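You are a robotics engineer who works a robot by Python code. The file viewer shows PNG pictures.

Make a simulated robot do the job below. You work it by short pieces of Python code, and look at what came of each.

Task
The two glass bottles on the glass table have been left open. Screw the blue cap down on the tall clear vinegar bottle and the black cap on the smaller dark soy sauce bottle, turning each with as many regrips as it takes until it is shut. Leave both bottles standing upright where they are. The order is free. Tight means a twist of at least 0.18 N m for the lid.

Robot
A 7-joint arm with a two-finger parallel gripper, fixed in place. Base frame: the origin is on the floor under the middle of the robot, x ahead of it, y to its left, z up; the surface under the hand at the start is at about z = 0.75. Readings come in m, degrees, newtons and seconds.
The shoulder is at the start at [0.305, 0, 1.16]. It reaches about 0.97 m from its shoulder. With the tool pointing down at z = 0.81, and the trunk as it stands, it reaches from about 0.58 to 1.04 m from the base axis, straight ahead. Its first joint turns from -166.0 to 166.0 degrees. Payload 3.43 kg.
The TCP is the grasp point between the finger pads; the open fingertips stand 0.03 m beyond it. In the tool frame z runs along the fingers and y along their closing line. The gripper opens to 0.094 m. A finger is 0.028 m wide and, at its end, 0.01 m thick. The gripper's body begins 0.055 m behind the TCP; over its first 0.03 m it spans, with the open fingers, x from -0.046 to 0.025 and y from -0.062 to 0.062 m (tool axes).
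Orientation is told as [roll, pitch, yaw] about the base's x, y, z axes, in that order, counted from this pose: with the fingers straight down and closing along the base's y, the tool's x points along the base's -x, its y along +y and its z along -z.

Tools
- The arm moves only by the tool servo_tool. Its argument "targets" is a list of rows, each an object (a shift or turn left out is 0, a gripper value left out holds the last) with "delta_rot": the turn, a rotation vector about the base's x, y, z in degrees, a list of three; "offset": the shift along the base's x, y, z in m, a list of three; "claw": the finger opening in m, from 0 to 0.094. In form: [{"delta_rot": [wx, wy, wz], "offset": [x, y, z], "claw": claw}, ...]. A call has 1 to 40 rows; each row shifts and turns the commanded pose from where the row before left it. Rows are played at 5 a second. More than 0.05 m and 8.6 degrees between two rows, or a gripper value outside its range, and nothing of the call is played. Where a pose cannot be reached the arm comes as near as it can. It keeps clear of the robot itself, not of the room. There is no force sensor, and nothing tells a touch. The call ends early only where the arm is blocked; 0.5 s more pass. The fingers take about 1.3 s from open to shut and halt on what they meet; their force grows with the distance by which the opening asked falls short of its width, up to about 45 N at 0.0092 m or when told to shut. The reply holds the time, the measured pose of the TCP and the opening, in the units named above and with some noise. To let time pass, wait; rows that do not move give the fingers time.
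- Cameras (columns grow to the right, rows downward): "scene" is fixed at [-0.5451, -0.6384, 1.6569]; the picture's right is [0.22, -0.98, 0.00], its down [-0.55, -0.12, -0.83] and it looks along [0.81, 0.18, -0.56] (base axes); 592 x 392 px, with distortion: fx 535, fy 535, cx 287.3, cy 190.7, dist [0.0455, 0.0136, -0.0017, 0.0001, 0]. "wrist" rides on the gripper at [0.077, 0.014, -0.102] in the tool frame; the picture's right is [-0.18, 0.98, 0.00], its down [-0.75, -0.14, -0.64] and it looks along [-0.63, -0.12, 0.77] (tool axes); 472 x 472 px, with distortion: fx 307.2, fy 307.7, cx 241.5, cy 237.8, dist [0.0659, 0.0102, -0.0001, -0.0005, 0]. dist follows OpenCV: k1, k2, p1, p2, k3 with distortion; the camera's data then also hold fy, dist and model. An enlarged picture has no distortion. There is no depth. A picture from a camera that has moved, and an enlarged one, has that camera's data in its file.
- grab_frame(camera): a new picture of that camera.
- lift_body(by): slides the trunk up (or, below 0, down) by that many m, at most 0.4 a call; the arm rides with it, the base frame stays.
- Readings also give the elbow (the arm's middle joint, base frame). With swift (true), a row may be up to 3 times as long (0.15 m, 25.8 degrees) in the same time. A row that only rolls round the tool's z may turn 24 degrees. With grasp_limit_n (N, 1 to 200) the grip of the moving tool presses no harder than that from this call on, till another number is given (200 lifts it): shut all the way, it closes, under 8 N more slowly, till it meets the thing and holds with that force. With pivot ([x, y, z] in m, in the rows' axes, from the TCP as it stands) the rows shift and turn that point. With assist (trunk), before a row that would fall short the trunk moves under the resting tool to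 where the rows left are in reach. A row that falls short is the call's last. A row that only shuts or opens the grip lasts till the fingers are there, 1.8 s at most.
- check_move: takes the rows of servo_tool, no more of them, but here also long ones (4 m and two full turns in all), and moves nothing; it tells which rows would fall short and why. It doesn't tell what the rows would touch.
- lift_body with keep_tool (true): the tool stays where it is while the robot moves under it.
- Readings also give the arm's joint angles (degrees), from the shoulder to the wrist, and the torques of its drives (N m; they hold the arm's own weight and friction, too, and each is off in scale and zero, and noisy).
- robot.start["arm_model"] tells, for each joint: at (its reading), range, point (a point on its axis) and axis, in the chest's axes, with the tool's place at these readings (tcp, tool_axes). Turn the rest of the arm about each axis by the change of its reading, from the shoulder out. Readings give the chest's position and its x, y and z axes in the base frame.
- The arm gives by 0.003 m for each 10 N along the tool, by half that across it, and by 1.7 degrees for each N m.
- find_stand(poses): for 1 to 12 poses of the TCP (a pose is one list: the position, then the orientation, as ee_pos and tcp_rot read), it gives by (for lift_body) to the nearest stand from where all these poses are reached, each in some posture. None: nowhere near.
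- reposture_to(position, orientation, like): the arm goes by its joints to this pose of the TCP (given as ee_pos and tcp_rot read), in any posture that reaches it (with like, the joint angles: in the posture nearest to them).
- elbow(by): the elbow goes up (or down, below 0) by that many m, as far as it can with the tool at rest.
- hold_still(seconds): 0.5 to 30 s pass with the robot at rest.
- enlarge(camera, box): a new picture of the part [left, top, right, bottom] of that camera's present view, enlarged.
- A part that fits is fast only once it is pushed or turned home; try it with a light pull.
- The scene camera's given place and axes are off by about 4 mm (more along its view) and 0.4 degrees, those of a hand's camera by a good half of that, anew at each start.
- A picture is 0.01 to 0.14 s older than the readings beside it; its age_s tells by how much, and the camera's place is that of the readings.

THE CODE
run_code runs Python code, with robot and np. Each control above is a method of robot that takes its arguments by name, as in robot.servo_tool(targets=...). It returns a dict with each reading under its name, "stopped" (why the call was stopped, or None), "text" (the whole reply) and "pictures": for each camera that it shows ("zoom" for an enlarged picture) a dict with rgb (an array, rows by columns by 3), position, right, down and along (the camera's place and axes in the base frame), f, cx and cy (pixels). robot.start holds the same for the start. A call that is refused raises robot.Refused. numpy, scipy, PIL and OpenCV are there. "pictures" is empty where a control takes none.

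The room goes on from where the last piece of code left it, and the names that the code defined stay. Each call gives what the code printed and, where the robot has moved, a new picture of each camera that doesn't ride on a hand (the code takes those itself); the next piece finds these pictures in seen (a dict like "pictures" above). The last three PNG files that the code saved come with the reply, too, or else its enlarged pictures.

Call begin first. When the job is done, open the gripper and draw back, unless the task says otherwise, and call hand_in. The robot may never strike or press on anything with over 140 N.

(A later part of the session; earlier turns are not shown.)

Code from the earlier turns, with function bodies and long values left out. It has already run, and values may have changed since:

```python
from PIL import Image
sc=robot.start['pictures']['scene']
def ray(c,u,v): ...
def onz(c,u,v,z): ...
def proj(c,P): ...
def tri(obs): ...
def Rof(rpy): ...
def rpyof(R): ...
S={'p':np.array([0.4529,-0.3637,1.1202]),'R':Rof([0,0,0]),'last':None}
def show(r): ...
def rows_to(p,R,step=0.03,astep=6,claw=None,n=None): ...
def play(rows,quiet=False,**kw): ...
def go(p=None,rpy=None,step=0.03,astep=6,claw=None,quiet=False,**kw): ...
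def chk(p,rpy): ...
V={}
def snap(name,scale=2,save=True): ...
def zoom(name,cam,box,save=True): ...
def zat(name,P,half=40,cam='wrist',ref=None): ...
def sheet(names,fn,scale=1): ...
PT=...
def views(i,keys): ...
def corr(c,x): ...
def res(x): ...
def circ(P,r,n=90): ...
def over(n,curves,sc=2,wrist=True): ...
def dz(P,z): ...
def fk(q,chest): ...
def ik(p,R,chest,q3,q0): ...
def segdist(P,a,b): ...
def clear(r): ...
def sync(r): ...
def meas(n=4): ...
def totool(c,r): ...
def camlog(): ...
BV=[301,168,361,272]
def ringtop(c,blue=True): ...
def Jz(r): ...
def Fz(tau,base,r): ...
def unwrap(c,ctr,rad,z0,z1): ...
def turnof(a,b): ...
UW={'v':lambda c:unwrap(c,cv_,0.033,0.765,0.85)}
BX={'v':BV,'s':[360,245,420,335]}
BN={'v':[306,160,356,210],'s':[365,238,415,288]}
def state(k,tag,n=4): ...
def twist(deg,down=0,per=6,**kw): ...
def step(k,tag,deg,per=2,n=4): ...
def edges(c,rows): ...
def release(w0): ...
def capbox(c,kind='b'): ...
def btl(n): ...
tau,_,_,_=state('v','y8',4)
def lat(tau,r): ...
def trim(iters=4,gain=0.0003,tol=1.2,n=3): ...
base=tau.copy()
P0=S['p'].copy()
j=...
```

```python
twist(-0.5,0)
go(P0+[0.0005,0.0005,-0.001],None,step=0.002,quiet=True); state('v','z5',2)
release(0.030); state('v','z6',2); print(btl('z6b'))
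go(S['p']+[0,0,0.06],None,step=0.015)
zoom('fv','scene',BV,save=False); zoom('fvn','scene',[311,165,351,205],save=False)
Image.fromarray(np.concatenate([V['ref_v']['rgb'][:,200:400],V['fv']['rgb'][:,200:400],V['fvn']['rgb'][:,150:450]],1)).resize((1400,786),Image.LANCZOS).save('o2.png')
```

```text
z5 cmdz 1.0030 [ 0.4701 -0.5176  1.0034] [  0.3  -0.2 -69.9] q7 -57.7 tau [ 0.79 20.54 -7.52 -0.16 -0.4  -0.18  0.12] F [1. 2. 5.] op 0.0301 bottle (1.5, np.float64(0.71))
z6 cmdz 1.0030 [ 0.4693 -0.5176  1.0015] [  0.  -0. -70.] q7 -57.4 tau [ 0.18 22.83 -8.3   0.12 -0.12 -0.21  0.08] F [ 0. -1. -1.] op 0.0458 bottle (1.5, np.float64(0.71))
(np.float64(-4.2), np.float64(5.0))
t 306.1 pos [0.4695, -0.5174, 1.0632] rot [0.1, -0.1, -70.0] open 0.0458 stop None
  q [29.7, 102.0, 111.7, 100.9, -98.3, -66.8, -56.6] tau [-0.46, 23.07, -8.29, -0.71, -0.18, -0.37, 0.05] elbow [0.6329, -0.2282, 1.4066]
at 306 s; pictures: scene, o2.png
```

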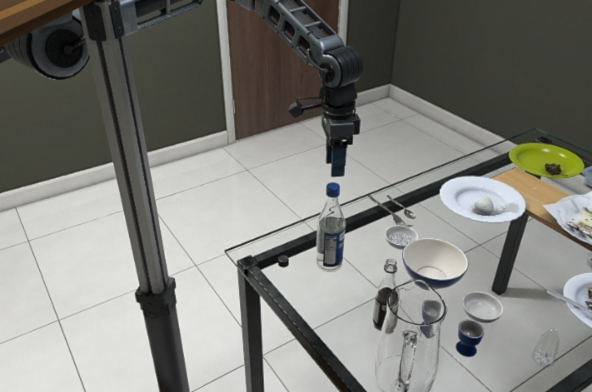

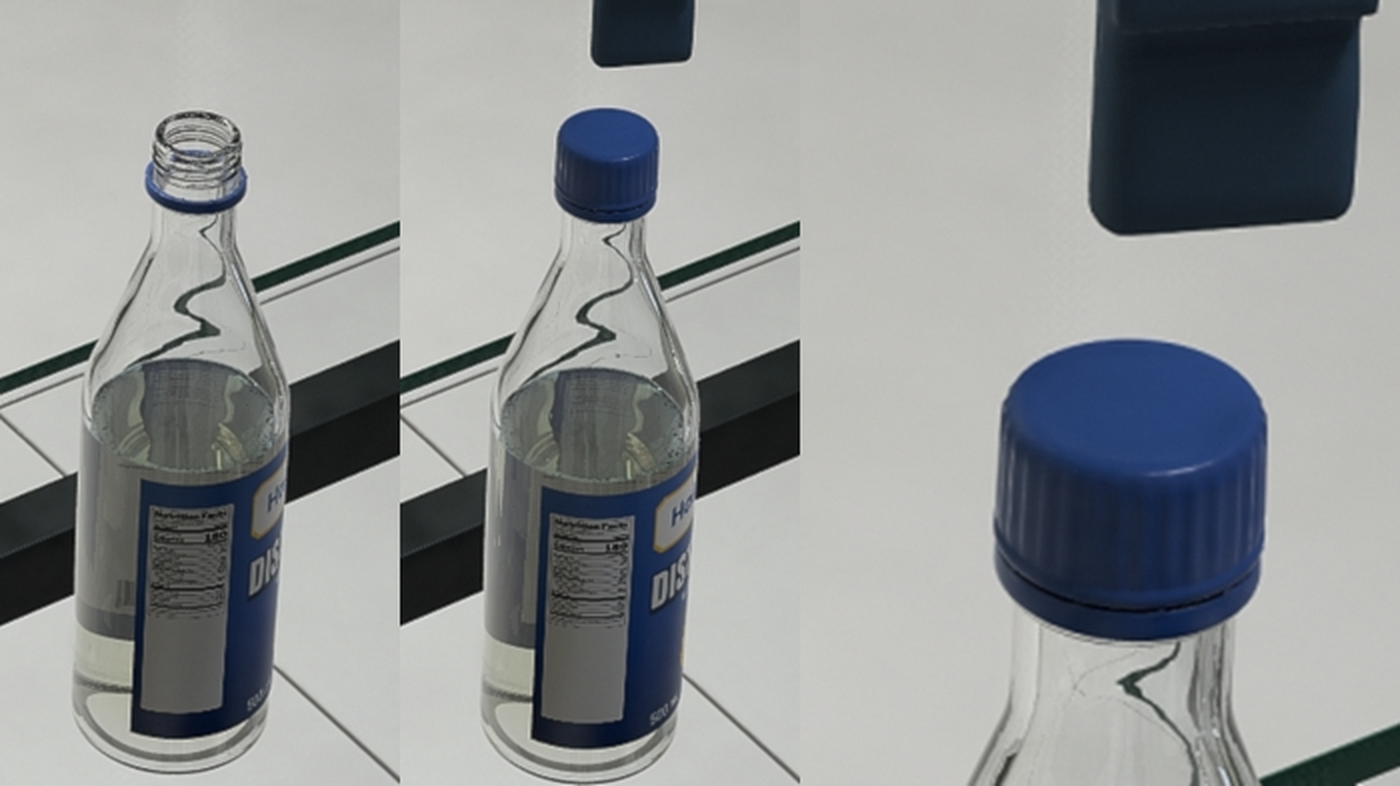

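```python
PT['v']=np.array([0.4695,-0.5174,0.985])
tk=PT['k'][:2]+[0.0012,-0.0012]
go([*tk,1.06],[0,0,12],astep=8,claw=0.048)
chk([*tk,0.785],[0,0,12])
for z in (0.98,0.92,0.87,0.83):
    r=go([*tk,z],None,step=0.025,quiet=True); print(z,r['ee_pos'],r['joint angles'],r['elbow'],clear(r))
r,c=camlog(); V['w30']=c; zat('k30',PT['k'],half=45,ref=c)
Image.fromarray(over('k30',[circ(PT['k'],0.013),circ(dz(PT['k'],-0.0155),0.0133)])).save('o1.png')
zoom('h','scene',[240,130,380,290])
```

```text
t 308.6 pos [0.4454, -0.3999, 1.0573] rot [0.1, 0.1, 12.0] open 0.0479 stop None
  q [20.1, 106.4, 113.3, 123.7, -91.7, -61.8, -151.9] tau [0.04, 18.77, -7.66, -0.55, -0.16, -0.25, 0.15] elbow [0.6588, -0.1696, 1.4306]
every row is in reach
0.98 [0.4442, -0.4021, 0.9791] [23.2, 98.5, 121.3, 119.6, -81.6, -58.7, -154.6] [0.6607, -0.1878, 1.374] 0.227
0.92 [0.4438, -0.4022, 0.9171] [23.3, 89.7, 124.2, 114.9, -73.8, -59.6, -154.6] [0.664, -0.1883, 1.316] 0.175
0.87 [0.4456, -0.4015, 0.8689] [20.9, 80.1, 122.7, 110.5, -67.4, -64.0, -151.4] [0.6611, -0.1679, 1.2477] 0.138
0.83 [0.4447, -0.4022, 0.8292] [19.9, 73.7, 122.7, 106.2, -63.0, -65.2, -148.8] [0.6499, -0.1619, 1.201] 0.116
meas [0.4446, -0.402, 0.8294] [0.1, 0.0, 11.8] cmd [ 0.4466 -0.4031  0.83  ] [-0.  0. 12.] cam in tool [ 0.0759  0.0142 -0.1019] [-0.6294 -0.1178  0.7681]
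at 313 s; pictures: scene, o1.png, h.png
```

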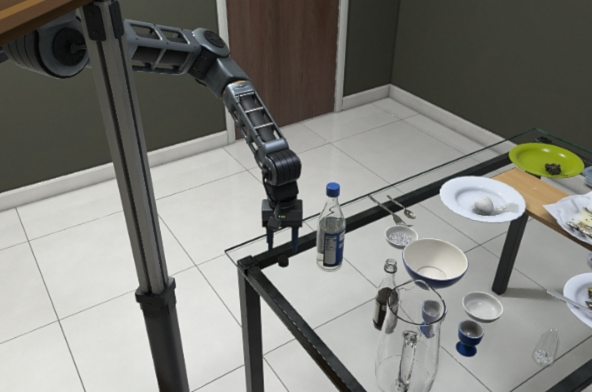

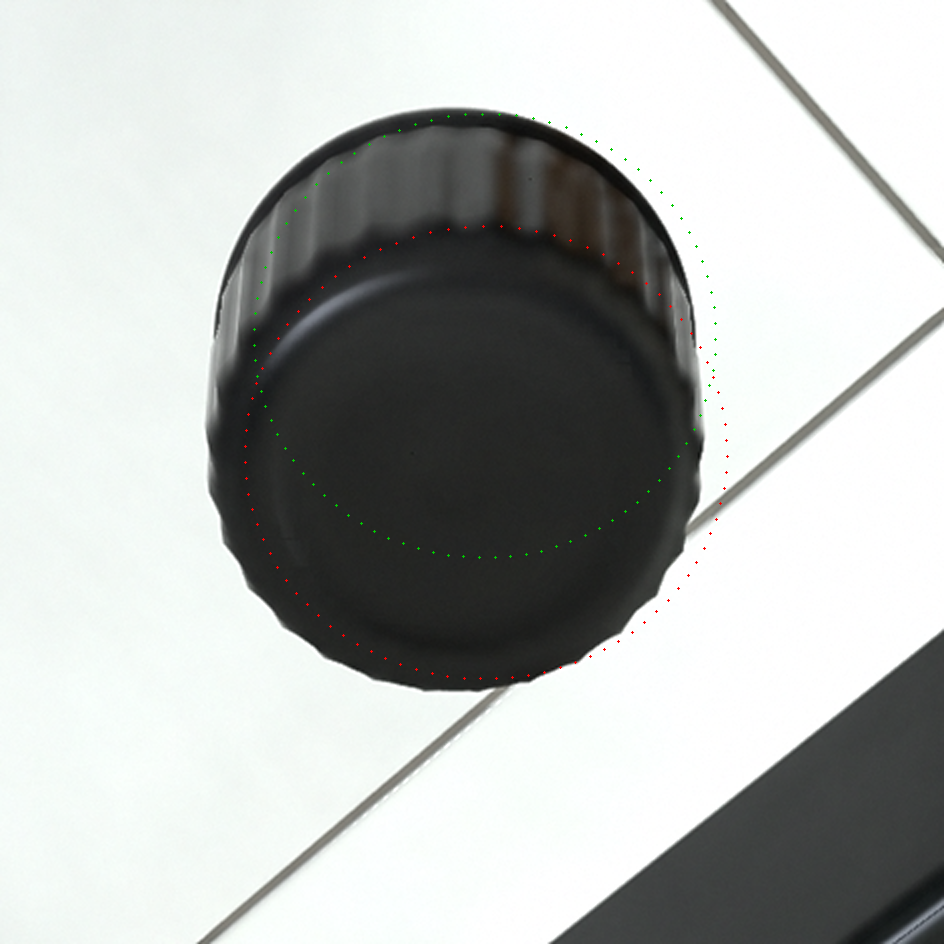

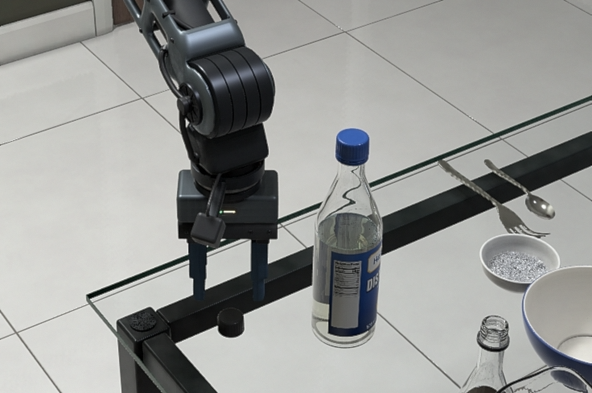

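```python
PT['k']=PT['k']+[0.0002,-0.0017,0.0005]
tk=PT['k'][:2]+[0.0017,-0.0011]
go([*tk,0.80],None,step=0.015,quiet=True)
r=go([*tk,0.7840],None,step=0.006,quiet=True); print(clear(r)); r,c=camlog()
zoom('k31','wrist',[150,120,350,320],save=False)
Image.fromarray(over('k31',[circ(PT['k'],0.0134),circ(dz(PT['k'],-0.016),0.0136),circ([*r['ee_pos'][:2],PT['k'][2]],0.0134)])).save('o1.png')
zoom('h','scene',[255,225,315,285])
```

```text
0.105
meas [0.4459, -0.4031, 0.7821] [0.1, 0.0, 11.8] cmd [ 0.4473 -0.4047  0.784 ] [-0.  0. 12.] cam in tool [ 0.0752  0.0153 -0.1021] [-0.6295 -0.1174  0.7681]
at 316 s; pictures: scene, o1.png, h.png
```

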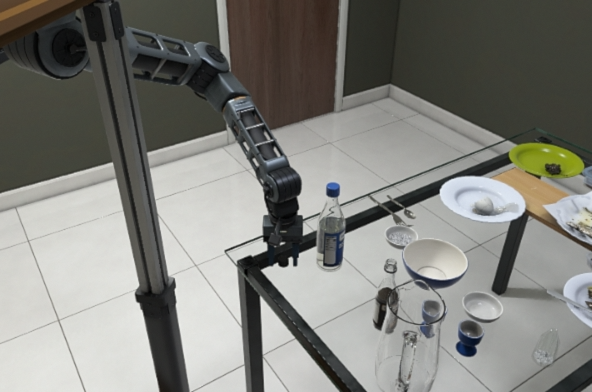

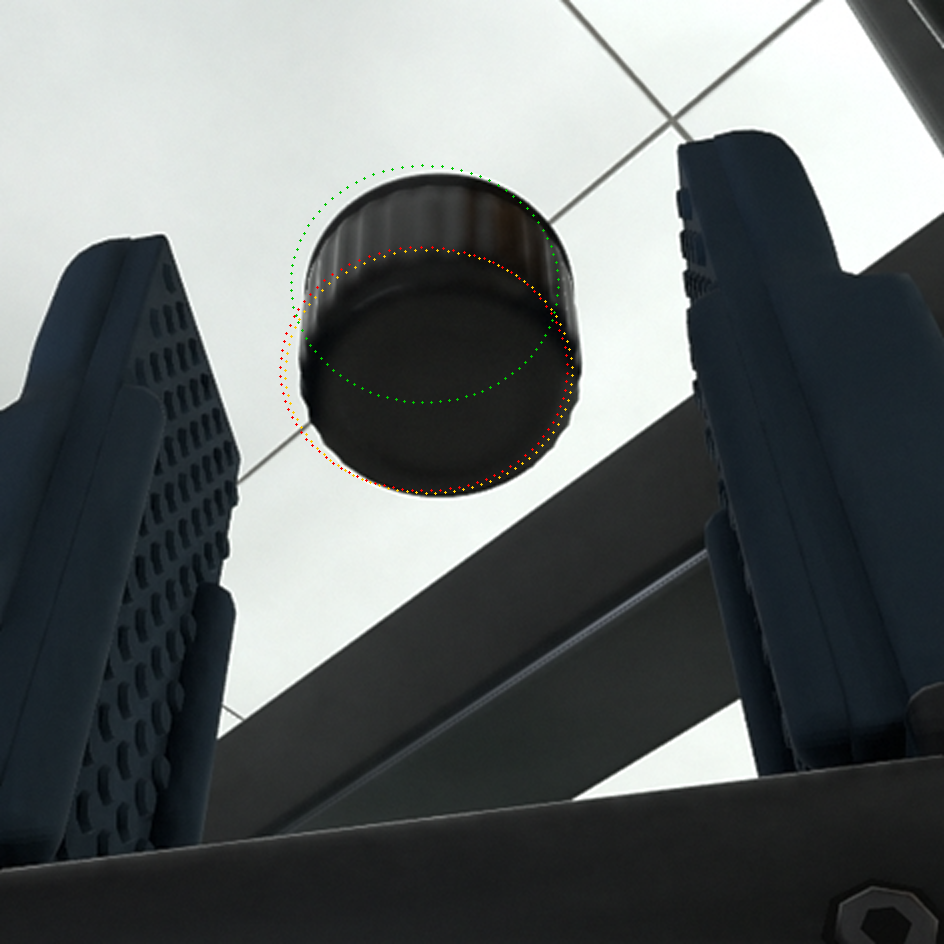

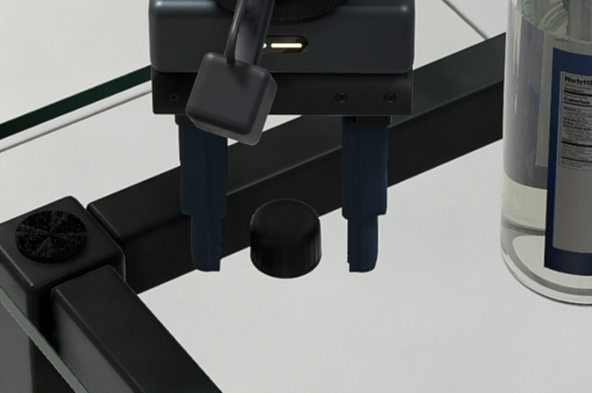

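```python
r=play([{'claw':0.033}],quiet=True); r=play([{'claw':0.0},{},{}],grasp_limit_n=25)
zoom('k32','wrist',[180,110,310,240],save=False)
go(S['p']+[0,0,0.02],None,step=0.01,quiet=True)
go([*S['p'][:2],1.06],None,step=0.03)
zoom('k33','wrist',[180,110,310,240],save=False)
go([0.33,-0.52,1.06],[0,0,0],step=0.03,quiet=True)
ts=PT['s'][:2]+[0.0018,-0.0012]
go([*ts,1.06],[0,0,-60],step=0.03,astep=8)
zoom('ref_s','scene',BX['s'],save=False)
go([*ts,1.00],None,step=0.015); snap('w34')
sheet(['k32','k33'],'o1.png',1.5)
zoom('h','scene',[340,190,450,330])
```

```text
t 317.7 pos [0.4451, -0.4026, 0.7828] rot [0.2, 0.1, 11.9] open 0.0269 stop None
  q [20.9, 69.5, 124.7, 100.2, -60.6, -62.4, -146.8] tau [0.98, 17.58, -6.17, 4.86, -0.34, -0.33, -0.01] elbow [0.6383, -0.1655, 1.1726]
t 321.3 pos [0.4469, -0.4016, 1.0569] rot [0.2, -0.1, 11.9] open 0.0263 stop None
  q [15.7, 90.7, 103.8, 122.7, -83.1, -78.3, -150.9] tau [0.28, 19.48, -8.45, 1.84, -0.23, -0.34, 0.04] elbow [0.6816, -0.1472, 1.3404]
t 325.0 pos [0.2973, -0.6607, 1.0563] rot [0.0, 0.2, -60.1] open 0.0263 stop None
  q [57.5, 87.2, 96.8, 71.2, -89.6, -82.8, -68.9] tau [0.2, 26.76, -7.93, 0.98, -0.04, -0.17, 0.03] elbow [0.4882, -0.3589, 1.3079]
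t 326.4 pos [0.2973, -0.6626, 0.9978] rot [0.1, 0.2, -59.9] open 0.0263 stop None
  q [58.7, 83.0, 100.1, 68.2, -87.1, -78.1, -67.9] tau [-0.4, 26.27, -8.52, 0.52, -0.21, -0.24, 0.02] elbow [0.4763, -0.3606, 1.2791]
at 326 s; pictures: scene, w34.png, o1.png, h.png
```

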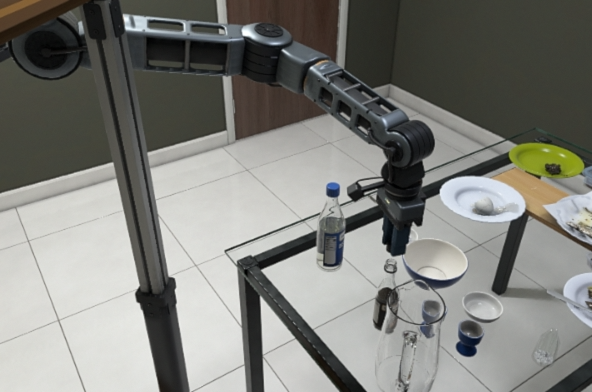

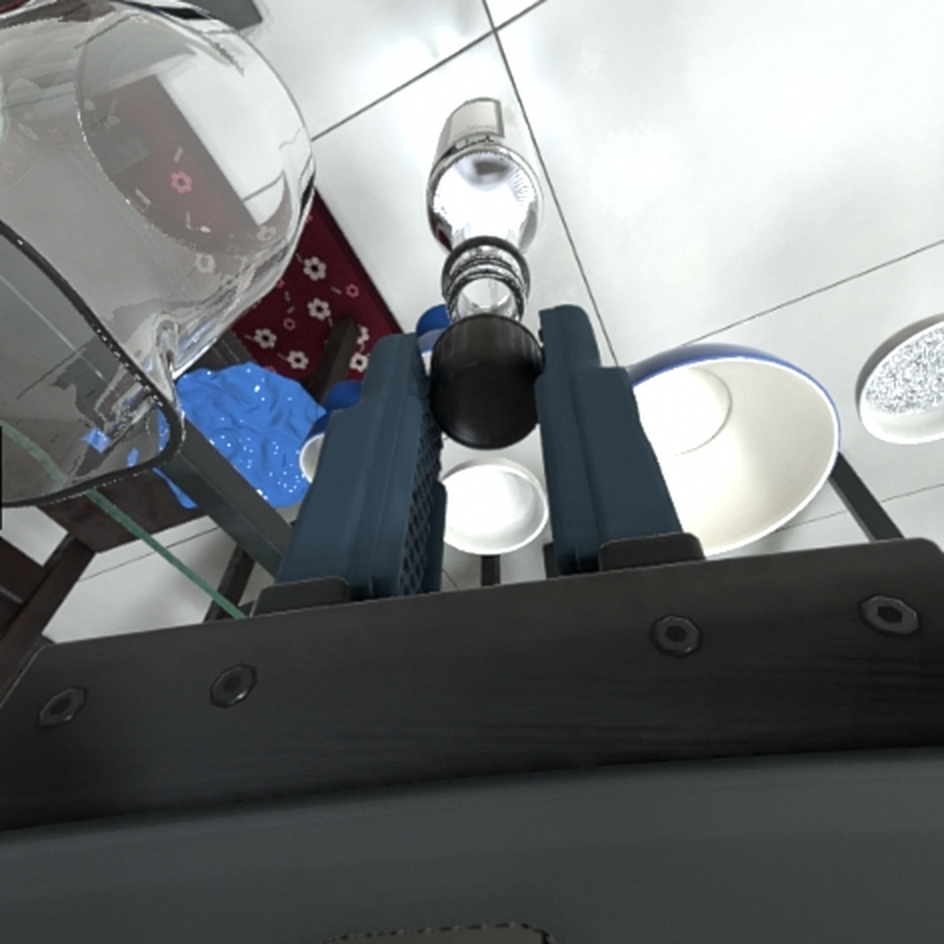

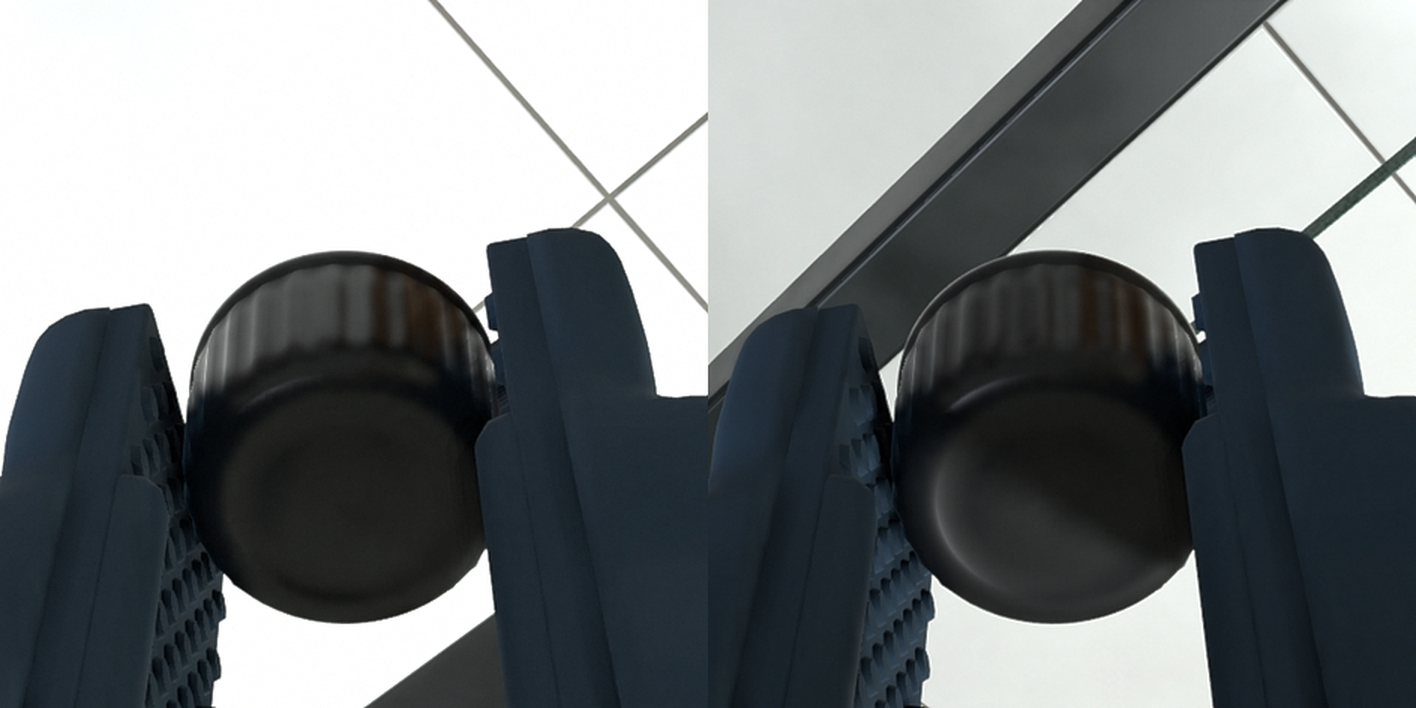

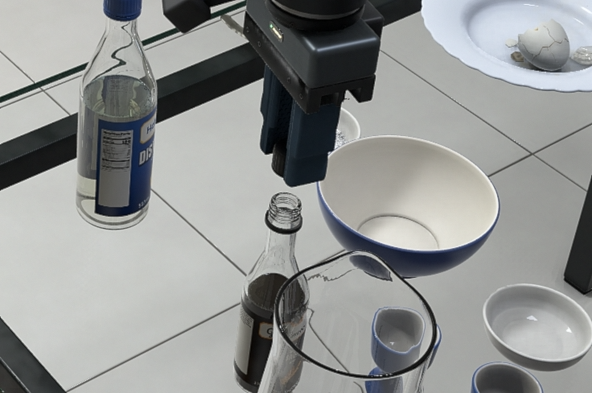

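```python
go([*ts,0.978],[0,0,-150],step=0.01,astep=8,quiet=True); camlog(); zoom('a0','wrist',[195,110,295,210],save=False); zoom('a0s','scene',BN['s'],save=False)
twist(-90,per=10); camlog(); zoom('a1','wrist',[195,110,295,210],save=False); zoom('a1s','scene',BN['s'],save=False)
twist(-88,per=10); r,c=camlog(); print(r['joint angles']); zoom('a2','wrist',[195,110,295,210],save=False); zoom('a2s','scene',BN['s'],save=False)
sheet(['a0','a1','a2'],'o1.png',1.3); Image.fromarray(np.concatenate([V[n+'s']['rgb'][:,150:450] for n in ('a0','a1','a2')],1)).resize((1350,590),Image.LANCZOS).save('o2.png')
```

```text
meas [0.2976, -0.6611, 0.976] [0.1, 0.0, -150.0] cmd [ 0.3   -0.662  0.978] [   0.    0. -150.] cam in tool [ 0.078   0.0149 -0.1016] [-0.632  -0.12    0.7656]
meas [0.2973, -0.6618, 0.9765] [-0.1, 0.2, -60.0] cmd [ 0.3   -0.662  0.978] [  0.   0. -60.] cam in tool [ 0.0776  0.0159 -0.102 ] [-0.6328 -0.1186  0.7652]
meas [0.2967, -0.661, 0.977] [0.2, 0.3, 27.9] cmd [ 0.3   -0.662  0.978] [ 0.  0. 28.] cam in tool [ 0.0758  0.0137 -0.101 ] [-0.6318 -0.1184  0.7661]
[58.8, 79.4, 98.2, 66.7, -83.6, -78.3, -154.8]
at 335 s; pictures: scene, o1.png, o2.png
```

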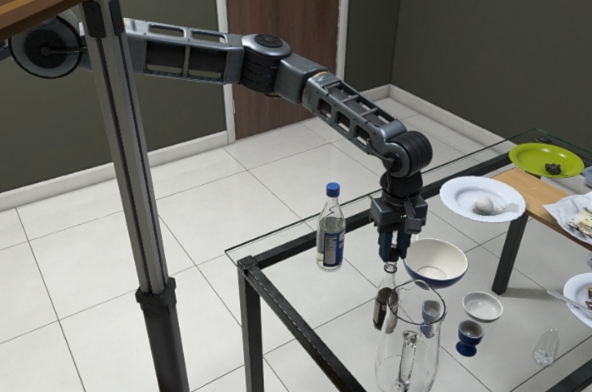

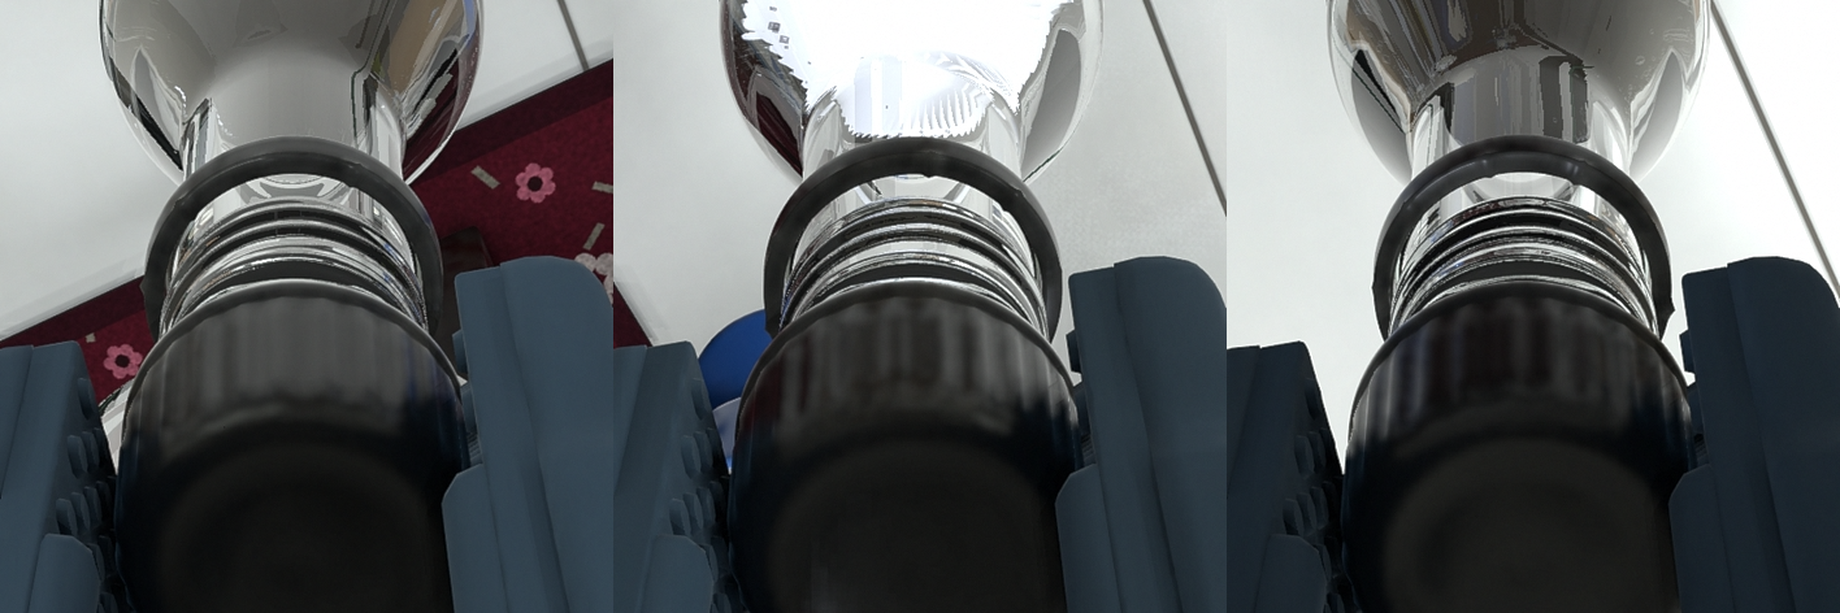

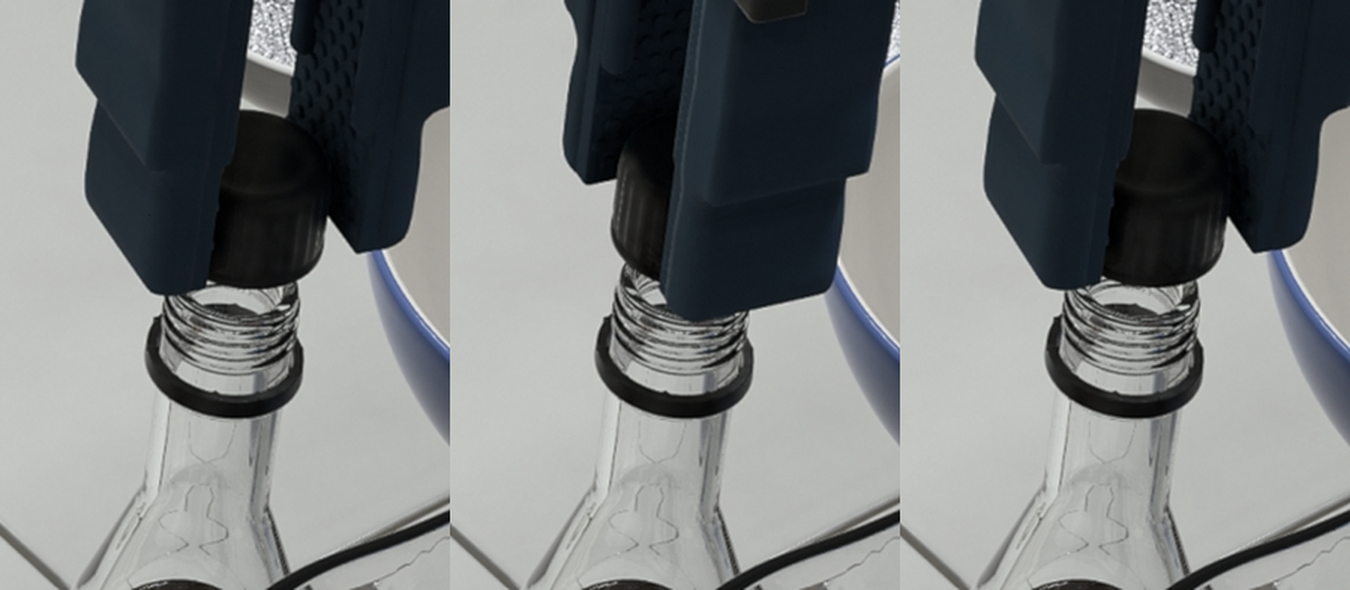

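```python
play([{'claw':0.0}],grasp_limit_n=200,quiet=True)
ts=ts+[0.0004,0.0001]
go([*ts,0.973],None,step=0.002,quiet=True); p,Rm,base,rs=meas(6); print(p,base); print(Jz(rs[-1]).round(3))
names=[]
for z in np.arange(0.970,0.9505,-0.002):
    go([*ts,z],None,step=0.002,quiet=True); p,Rm,tau,rs=meas(3)
    n='e%d'%round(z*1000); c=zoom(n,'wrist',[180,110,310,240],save=False); zoom(n+'s','scene',BN['s'],save=False); names.append(n)
    F=Fz(tau,base,rs[-1])
    print(round(z,4),p,rpyof(Rm).round(1),tau.round(2),rs[-1]['opening'],F.round(1),lat(tau,rs[-1]).round(1))
    if F[2]>6.5: break
sheet(names[-3:],'o1.png'); 
Image.fromarray(np.concatenate([V[n+'s']['rgb'][:,190:410] for n in names[-8:]],1)).save('o2.png')
```

```text
[ 0.2978 -0.6614  0.9715] [-0.02   26.2167 -7.6217  1.595  -0.1183 -0.1567  0.0733]
[[-0.66   0.008 -0.001]
 [ 0.188 -0.314  0.563]
 [ 0.181  0.186 -0.34 ]
 [-0.361  0.179  0.034]
 [ 0.161 -0.119 -0.001]
 [-0.122 -0.165  0.   ]
 [-0.    -0.     0.   ]]
0.97 [ 0.2988 -0.6607  0.9677] [ 0.3  0.3 27.9] [ 0.34 26.29 -7.44  1.27 -0.15 -0.21 -0.01] 0.0264 [0.5 2.5 1.4] [-0.1 -0.3]
0.968 [ 0.2987 -0.6622  0.9655] [ 0.3  0.3 27.9] [ 0.34 26.26 -7.83  1.68 -0.12 -0.2   0.04] 0.0264 [0.6 0.7 0.1] [-0.1 -0.2]
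0.966 [ 0.2985 -0.6614  0.964 ] [ 0.3  0.3 27.9] [ 0.63 26.06 -7.43  1.32 -0.16 -0.18  0.1 ] 0.0264 [0.9 3.  2. ] [ 0.1 -0.2]
0.964 [ 0.298  -0.6615  0.9626] [ 0.3  0.3 27.9] [ 0.54 26.08 -7.49  1.43 -0.16 -0.18  0.05] 0.0264 [0.8 2.2 1.5] [ 0.1 -0.2]
0.962 [ 0.2983 -0.6603  0.9604] [ 0.3  0.3 27.9] [ 0.64 25.9  -7.94  1.69 -0.15 -0.26 -0.01] 0.0264 [1.1 1.5 0.9] [-0.2 -0.5]
0.96 [ 0.2997 -0.661   0.9572] [ 0.3  0.3 27.9] [ 0.42 25.95 -7.84  1.5  -0.11 -0.21  0.09] 0.0264 [0.7 1.8 1.2] [-0.2 -0.2]
0.958 [ 0.2989 -0.6619  0.9562] [ 0.3  0.3 27.9] [ 0.47 26.1  -7.82  2.01 -0.11 -0.28  0.02] 0.0264 [ 0.8 -0.7 -0.5] [-0.4 -0.5]
0.956 [ 0.2982 -0.6617  0.9544] [ 0.3  0.3 27.9] [-0.03 25.7  -7.4   2.14 -0.02 -0.19  0.01] 0.0264 [-0.  -3.  -0.9] [-0.5  0.2]
0.954 [ 0.2985 -0.6616  0.9543] [ 0.3  0.4 27.9] [ 0.08 22.72 -5.83  1.    0.03 -0.16  0.08] 0.0264 [0.2 2.3 7.3] [-0.6  0.4]
at 360 s; pictures: scene, o1.png, o2.png
```

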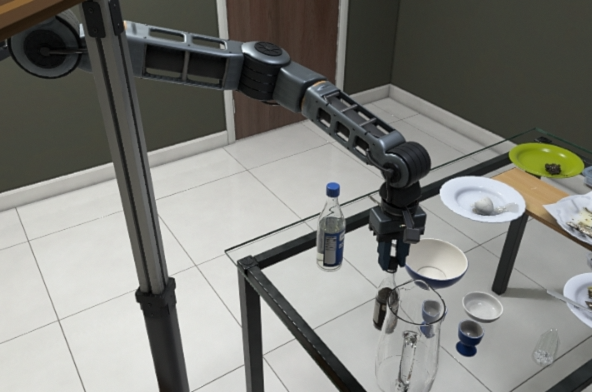

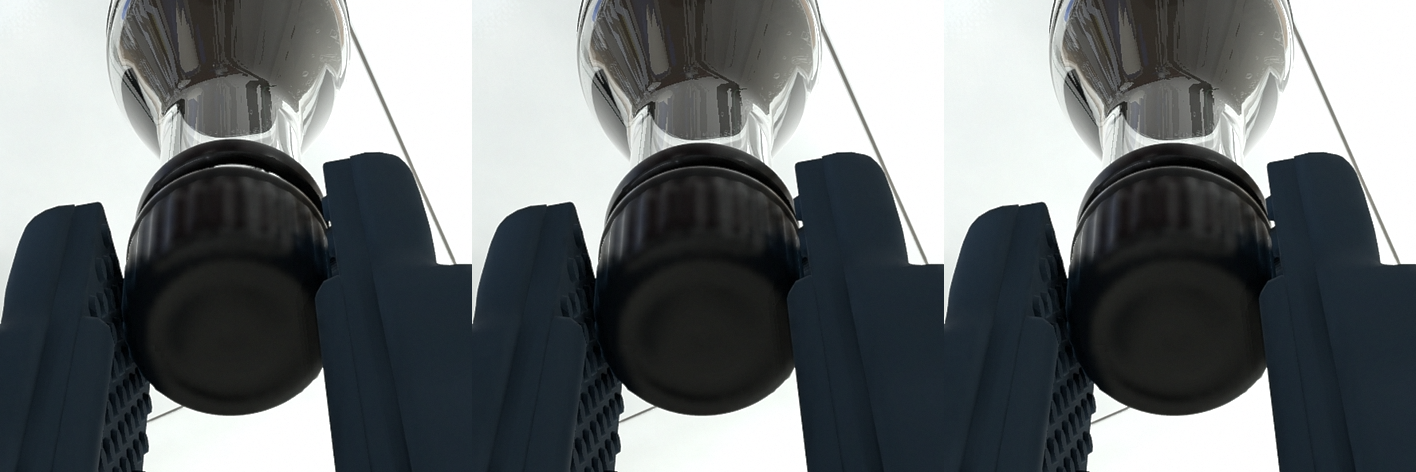

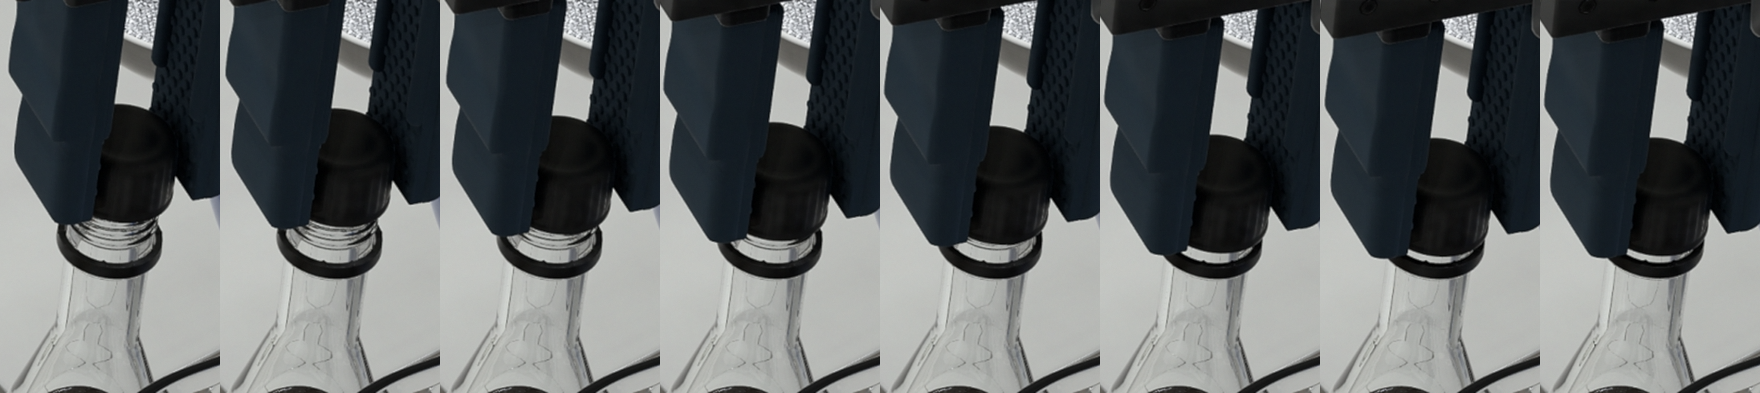

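```python
cs_=onz(sc,390.5,262,0.9322)[:2]; print(cs_)
def uws(c):
    return unwrap(c,cs_,0.0255,0.765,0.83)
def turnof2(a,b,lim=70):
    a=a.astype(float)[:,:150];b=b.astype(float)[:,:150];best=[]
    for s in range(-lim,lim+1):
        x=a[:,max(0,-s):a.shape[1]-max(0,s)]; y=b[:,max(0,s):b.shape[1]-max(0,-s)]
        x=x-x.mean();y=y-y.mean(); best.append((x*y).sum()/np.sqrt((x*x).sum()*(y*y).sum()))
    k=int(np.argmax(best)); return (k-lim)*0.5,float(round(best[k],2))
UW['s']=uws; turnof_v=turnof; turnof=turnof2
go(S['p']+[0,0,-0.001],None,quiet=True)
state('s','s_0',2); names=[]
for j in range(1,6):
    twist(30,0.0003); tau,t,F,p=state('s','s_%d'%j,3); names.append('s_%d'%j); print('    lat',lat(tau,S['last']).round(1))
    if abs(t[0])>4: break
sheet(names[-4:],'o1.png'); Image.fromarray(np.concatenate([V[n]['rgb'][:,190:400] for n in ('ref_s','s_0b',names[-1]+'b')],1)).resize((1260,786),Image.LANCZOS).save('o2.png')
Image.fromarray(np.concatenate([uws(V[n]) for n in ('ref_s','s_0b',names[-1]+'b')],0)).resize((843,540)).save('o3.png')
```

```text
[ 0.2988 -0.6639]
s_0 cmdz 0.9530 [ 0.2983 -0.6614  0.9543] [ 0.3  0.4 27.9] q7 -153.9 tau [-0.17 21.82 -4.57  0.81 -0.08 -0.2   0.08] F [-0.  2.  9.] op 0.0264 bottle (0.5, 1.0)
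s_1 cmdz 0.9527 [ 0.2979 -0.6618  0.954 ] [ 0.2  0.1 -2.1] q7 -124.1 tau [-0.03 21.64 -4.9   0.59  0.06 -0.11  0.03] F [ 0.  4. 10.] op 0.0264 bottle (0.5, 1.0)
    lat [-0.6  0.7]
s_2 cmdz 0.9524 [ 0.2978 -0.6608  0.953 ] [  0.2   0.1 -31.9] q7 -94.1 tau [ 0.23 21.96 -5.3   1.38  0.08 -0.16  0.08] F [0. 1. 8.] op 0.0264 bottle (0.5, 1.0)
    lat [-0.8  0.6]
s_3 cmdz 0.9521 [ 0.2975 -0.6617  0.9538] [  0.    0.2 -62. ] q7 -64.3 tau [-0.06 20.19 -4.14  0.52 -0.17 -0.21  0.08] F [-0.  4. 13.] op 0.0264 bottle (0.0, 1.0)
    lat [ 0.  -0.4]
s_4 cmdz 0.9518 [ 0.2973 -0.6621  0.9535] [  0.    0.2 -91.9] q7 -34.5 tau [ 0.05 20.63 -4.04  0.45  0.    0.07  0.06] F [ 0.  5. 13.] op 0.0264 bottle (0.5, 1.0)
    lat [0.2 1.3]
s_5 cmdz 0.9515 [ 0.2977 -0.6614  0.9521] [   0.     0.  -122.1] q7 -4.5 tau [-0.24 19.9  -4.11  0.8  -0.09 -0.41  0.07] F [-0.  3. 13.] op 0.0264 bottle (0.0, 1.0)
    lat [-0.8 -0.9]
at 376 s; pictures: scene, o1.png, o2.png, o3.png
```

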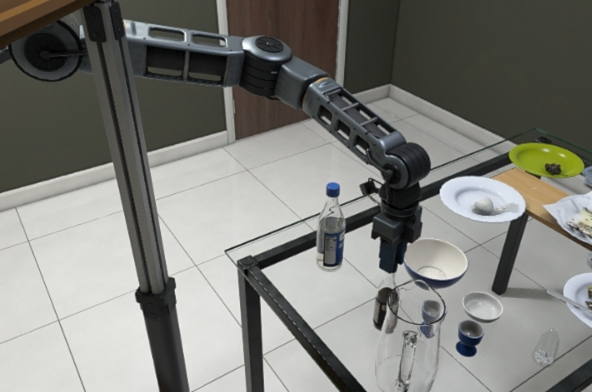

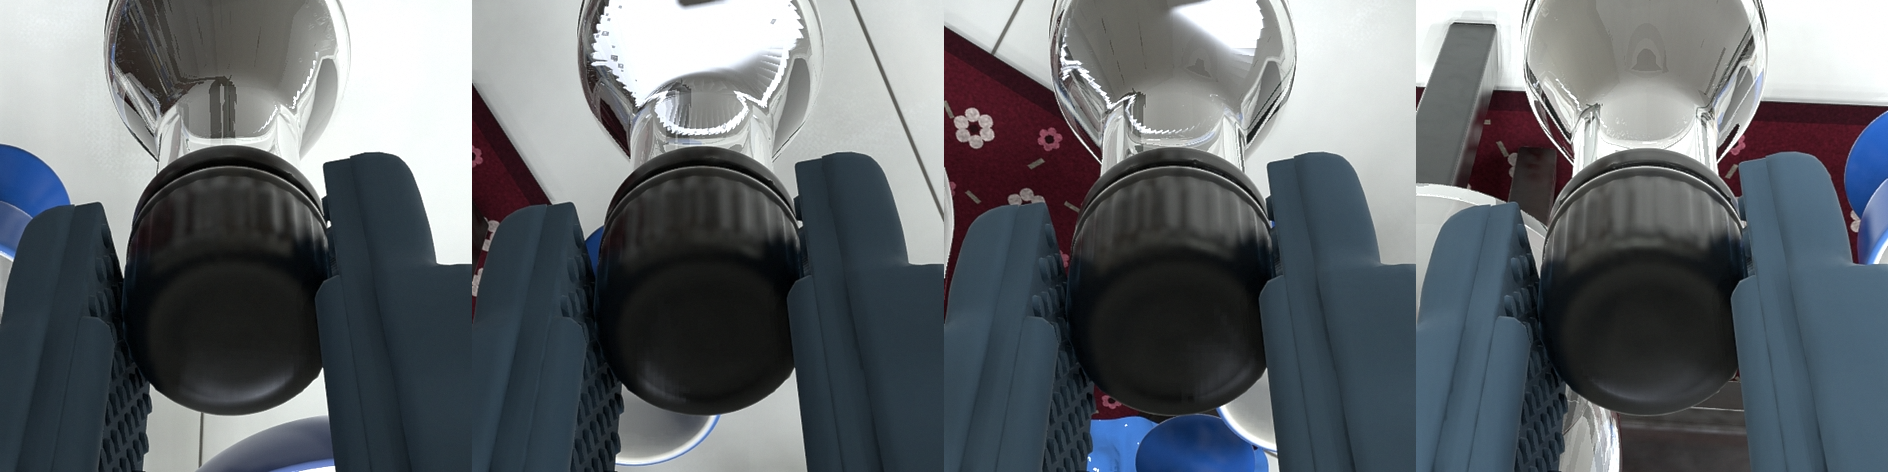

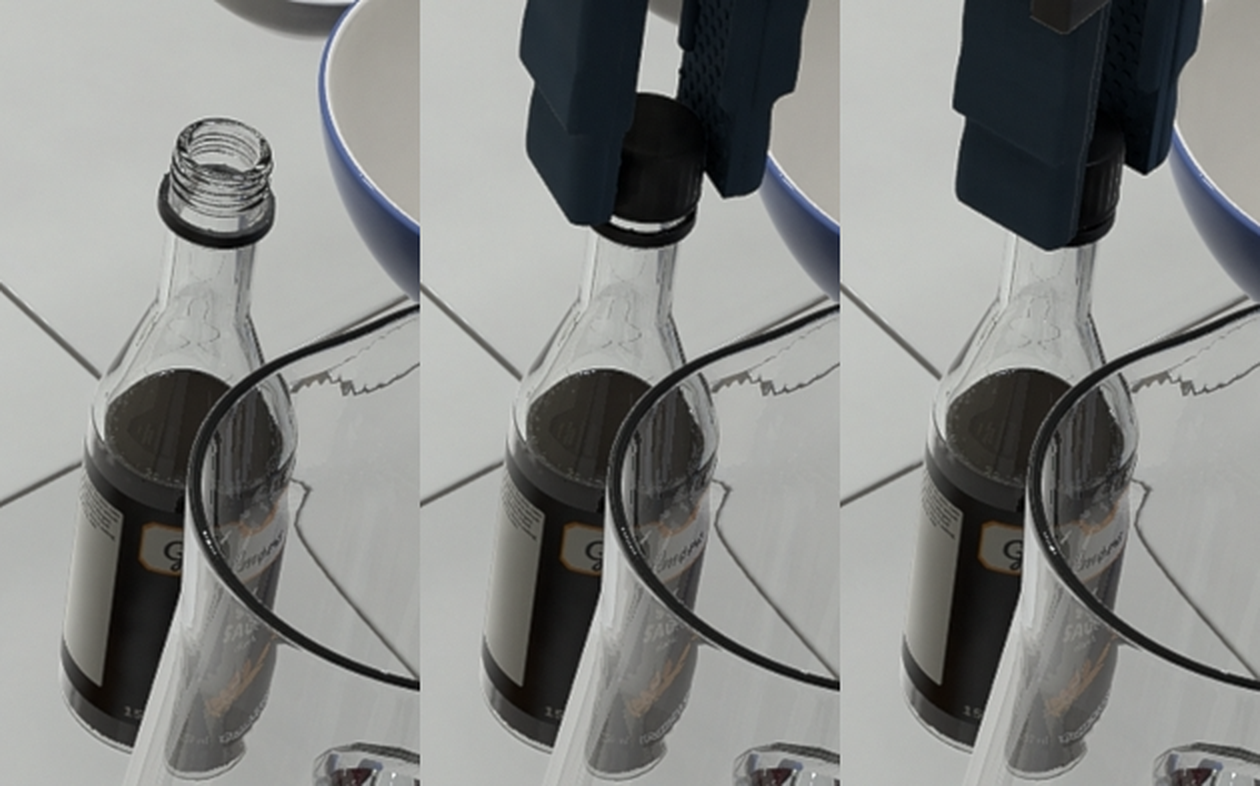

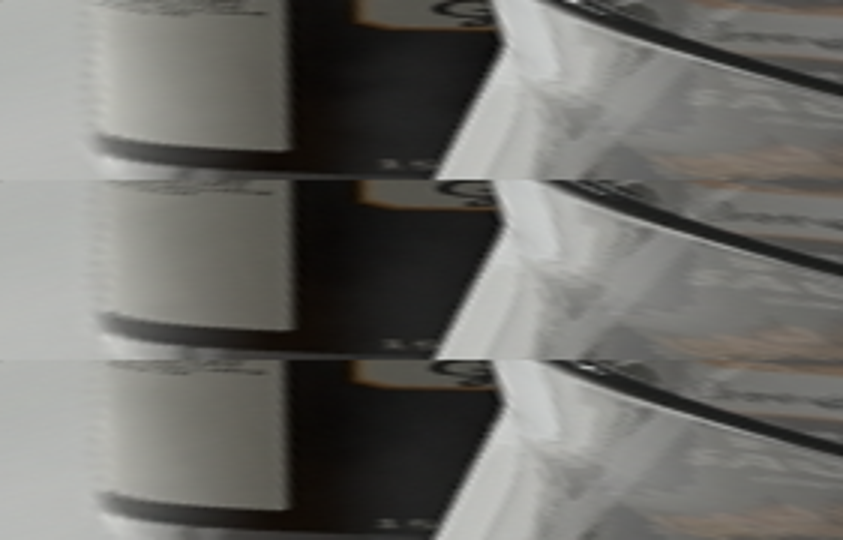

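```python
def soyang(n):
    g=V[n]['rgb'].astype(float).mean(2); out=[]
    # left silhouette on the black band above the panel, panel edge lower down
    def sub(d,i): 
        w_=d[i-1:i+2]; return i+(w_[2]-w_[0])/max(w_.sum(),1e-6)
    p=g[228:233].mean(0); d=-np.gradient(p); i=220+np.argmax(d[220:245]); L=sub(d,i)
    p=g[298:303].mean(0); d=-np.gradient(p); x0=int(L-4); i=x0+np.argmax(d[x0:275]); E=sub(d,i)
    L0=L-8.0; Rr=49.5
    return round(float(np.degrees(np.arcsin(np.clip((E-L0-Rr)/Rr,-1,1)))),1),round(float(L),1),round(float(E),1)
print(soyang('ref_s'),soyang('s_5b'))
P0=S['p'].copy()
go(S['p']+[0,0,-0.007],None,step=0.002,quiet=True); trim(3,tol=1.0)
go(S['p']+[0,0,-0.007],None,step=0.002,quiet=True); trim(4,tol=1.0)
state('s','s_6',3); print(soyang('s_6b'),S['p']-P0)
sheet(['s_5','s_6'],'o1.png',1.5)
```

```text
(-34.9, 232.6, 245.8) (-36.2, 233.0, 245.3)
  trim [ 0.3004 -0.6619  0.9445] [ 0.2966 -0.6617  0.9523] [   0.     0.1 -122.1] f [-0.4  1.7] F [-1.  5. 26.]
  trim [ 0.3002 -0.6614  0.9445] [ 0.2966 -0.6617  0.9523] [   0.     0.  -122.1] f [-0.6  1.7] F [-0.  7. 27.]
  trim [ 0.3001 -0.6609  0.9445] [ 0.2966 -0.6612  0.9523] [   0.    -0.1 -122.1] f [-0.8 -0. ] F [-0.  4. 26.]
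  trim [ 0.3001 -0.6609  0.9375] [ 0.2964 -0.6613  0.9522] [   0.1   -0.1 -122.1] f [-0.1  1.2] F [-0.  4. 39.]
  trim [ 0.3001 -0.6605  0.9375] [ 0.2964 -0.6614  0.9522] [   0.1   -0.1 -122.1] f [-0.4  1.4] F [ 0.  5. 39.]
  trim [ 0.2999 -0.6601  0.9375] [ 0.2971 -0.6623  0.953 ] [   0.1   -0.3 -122. ] f [ 0.1 -0.2] F [ 1.  5. 40.]
s_6 cmdz 0.9375 [ 0.2971 -0.6623  0.953 ] [   0.1   -0.3 -122. ] q7 -4.5 tau [ 0.68  4.84  4.96  0.72 -0.17 -0.14  0.05] F [ 1.  4. 40.] op 0.0264 bottle (0.0, 1.0)
(-35.8, 233.3, 245.8) [-0.0004  0.0018 -0.014 ]
at 390 s; pictures: scene, o1.png
```

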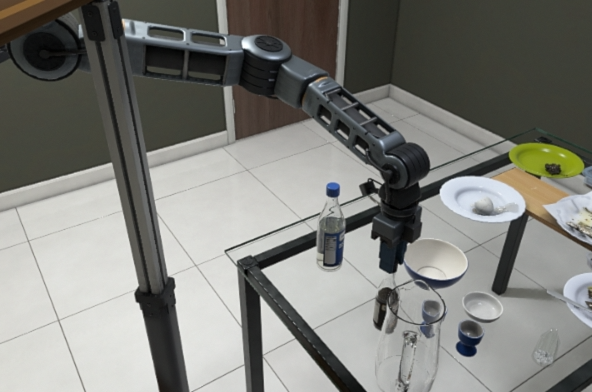

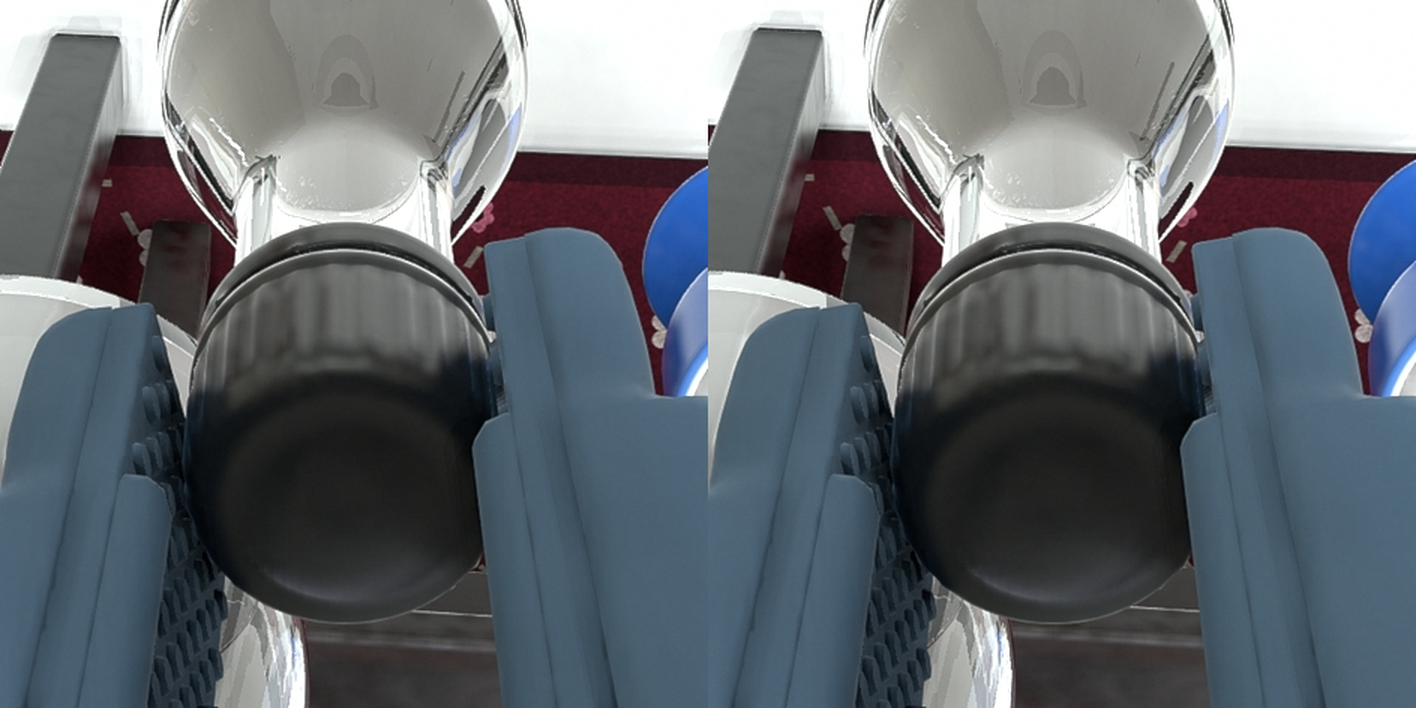

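```python
tot=150; names=[]
def sstep(tag,deg,per=5,n=2):
    global tot
    r=twist(deg,deg*0.003/360,per=per); tot+=deg; t0=r['joint torques'][6]
    p,Rm,tau,rs=meas(n)
    zoom(tag+'b','scene',BX['s'],save=False); zoom(tag+'s','scene',BN['s'],save=False); zoom(tag,'wrist',[180,110,310,240],save=False)
    ser=[t0]+[x['joint torques'][6] for x in rs]; a=soyang(tag+'b'); f=lat(tau,rs[-1])
    print(tag,tot,p,'yaw lag %.1f'%((rpyof(Rm)[2]-rpyof(S['R'])[2]+180)%360-180),'q7',rs[-1]['joint angles'][6],'tau7',ser,'F',Fz(tau,base,rs[-1]).round(0),'lat',f.round(1),'bottle',a)
    names.append(tag)
    if np.linalg.norm(f)>1.5:
        d=f*0.00025; d*=min(1,0.0008/np.linalg.norm(d)); go(S['p']+[*d,0],None,quiet=True)
    return np.mean(ser),a[0]+35.5
for j in range(7,18):
    m,a=sstep('s_%d'%j,20 if tot<205 else 10)
    if m>0.2 or a<-4 or S['last']['joint angles'][6]>150: break
sheet(names[-4:],'o1.png'); Image.fromarray(np.concatenate([V[n]['rgb'][:,190:400] for n in ('ref_s',names[-2]+'b',names[-1]+'b')],1)).resize((1260,786),Image.LANCZOS).save('o2.png')
```

```text
s_7 170 [ 0.2972 -0.6624  0.9528] yaw lag -0.1 q7 15.8 tau7 [0.05, 0.07, 0.11] F [ 0.  6. 40.] lat [0.4 2.1] bottle (-36.1, 233.6, 245.9)
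s_8 190 [ 0.2968 -0.6617  0.9525] yaw lag 0.1 q7 35.2 tau7 [0.14, 0.05, -0.05] F [-0.  4. 39.] lat [-0.8 -1.6] bottle (-36.0, 232.9, 245.2)
s_9 210 [ 0.297  -0.661   0.9508] yaw lag 0.3 q7 55.2 tau7 [0.0, 0.04, 0.02] F [ 1.  6. 38.] lat [-0.4  1.5] bottle (-36.1, 233.4, 245.7)
s_10 220 [ 0.2975 -0.661   0.9507] yaw lag 0.0 q7 65.7 tau7 [0.12, 0.13, 0.06] F [ 0.  4. 38.] lat [-0.1  0.7] bottle (-36.2, 233.4, 245.7)
s_11 230 [ 0.297  -0.6613  0.9509] yaw lag 0.2 q7 75.2 tau7 [0.04, 0.05, 0.11] F [ 0.  4. 38.] lat [-0.3 -0.1] bottle (-36.3, 232.9, 245.1)
s_12 240 [ 0.2972 -0.6623  0.9513] yaw lag 0.2 q7 85.6 tau7 [0.08, 0.11, 0.11] F [ 1.  5. 38.] lat [0.3 0.4] bottle (-36.8, 233.4, 245.2)
s_13 250 [ 0.2972 -0.6624  0.9511] yaw lag 0.2 q7 95.4 tau7 [0.15, 0.2, 0.18] F [ 0.  6. 37.] lat [-1.3  1.5] bottle (-37.1, 233.6, 245.2)
s_14 260 [ 0.2976 -0.6609  0.9518] yaw lag 0.2 q7 105.1 tau7 [0.14, 0.12, 0.15] F [ 1.  5. 35.] lat [-0.1  0.2] bottle (-37.0, 233.0, 244.7)
s_15 270 [ 0.2977 -0.661   0.9518] yaw lag 0.5 q7 115.2 tau7 [0.24, 0.2, 0.21] F [ 0.  4. 35.] lat [-0.9  1.5] bottle (-41.0, 232.8, 241.8)
at 409 s; pictures: scene, o1.png, o2.png
```

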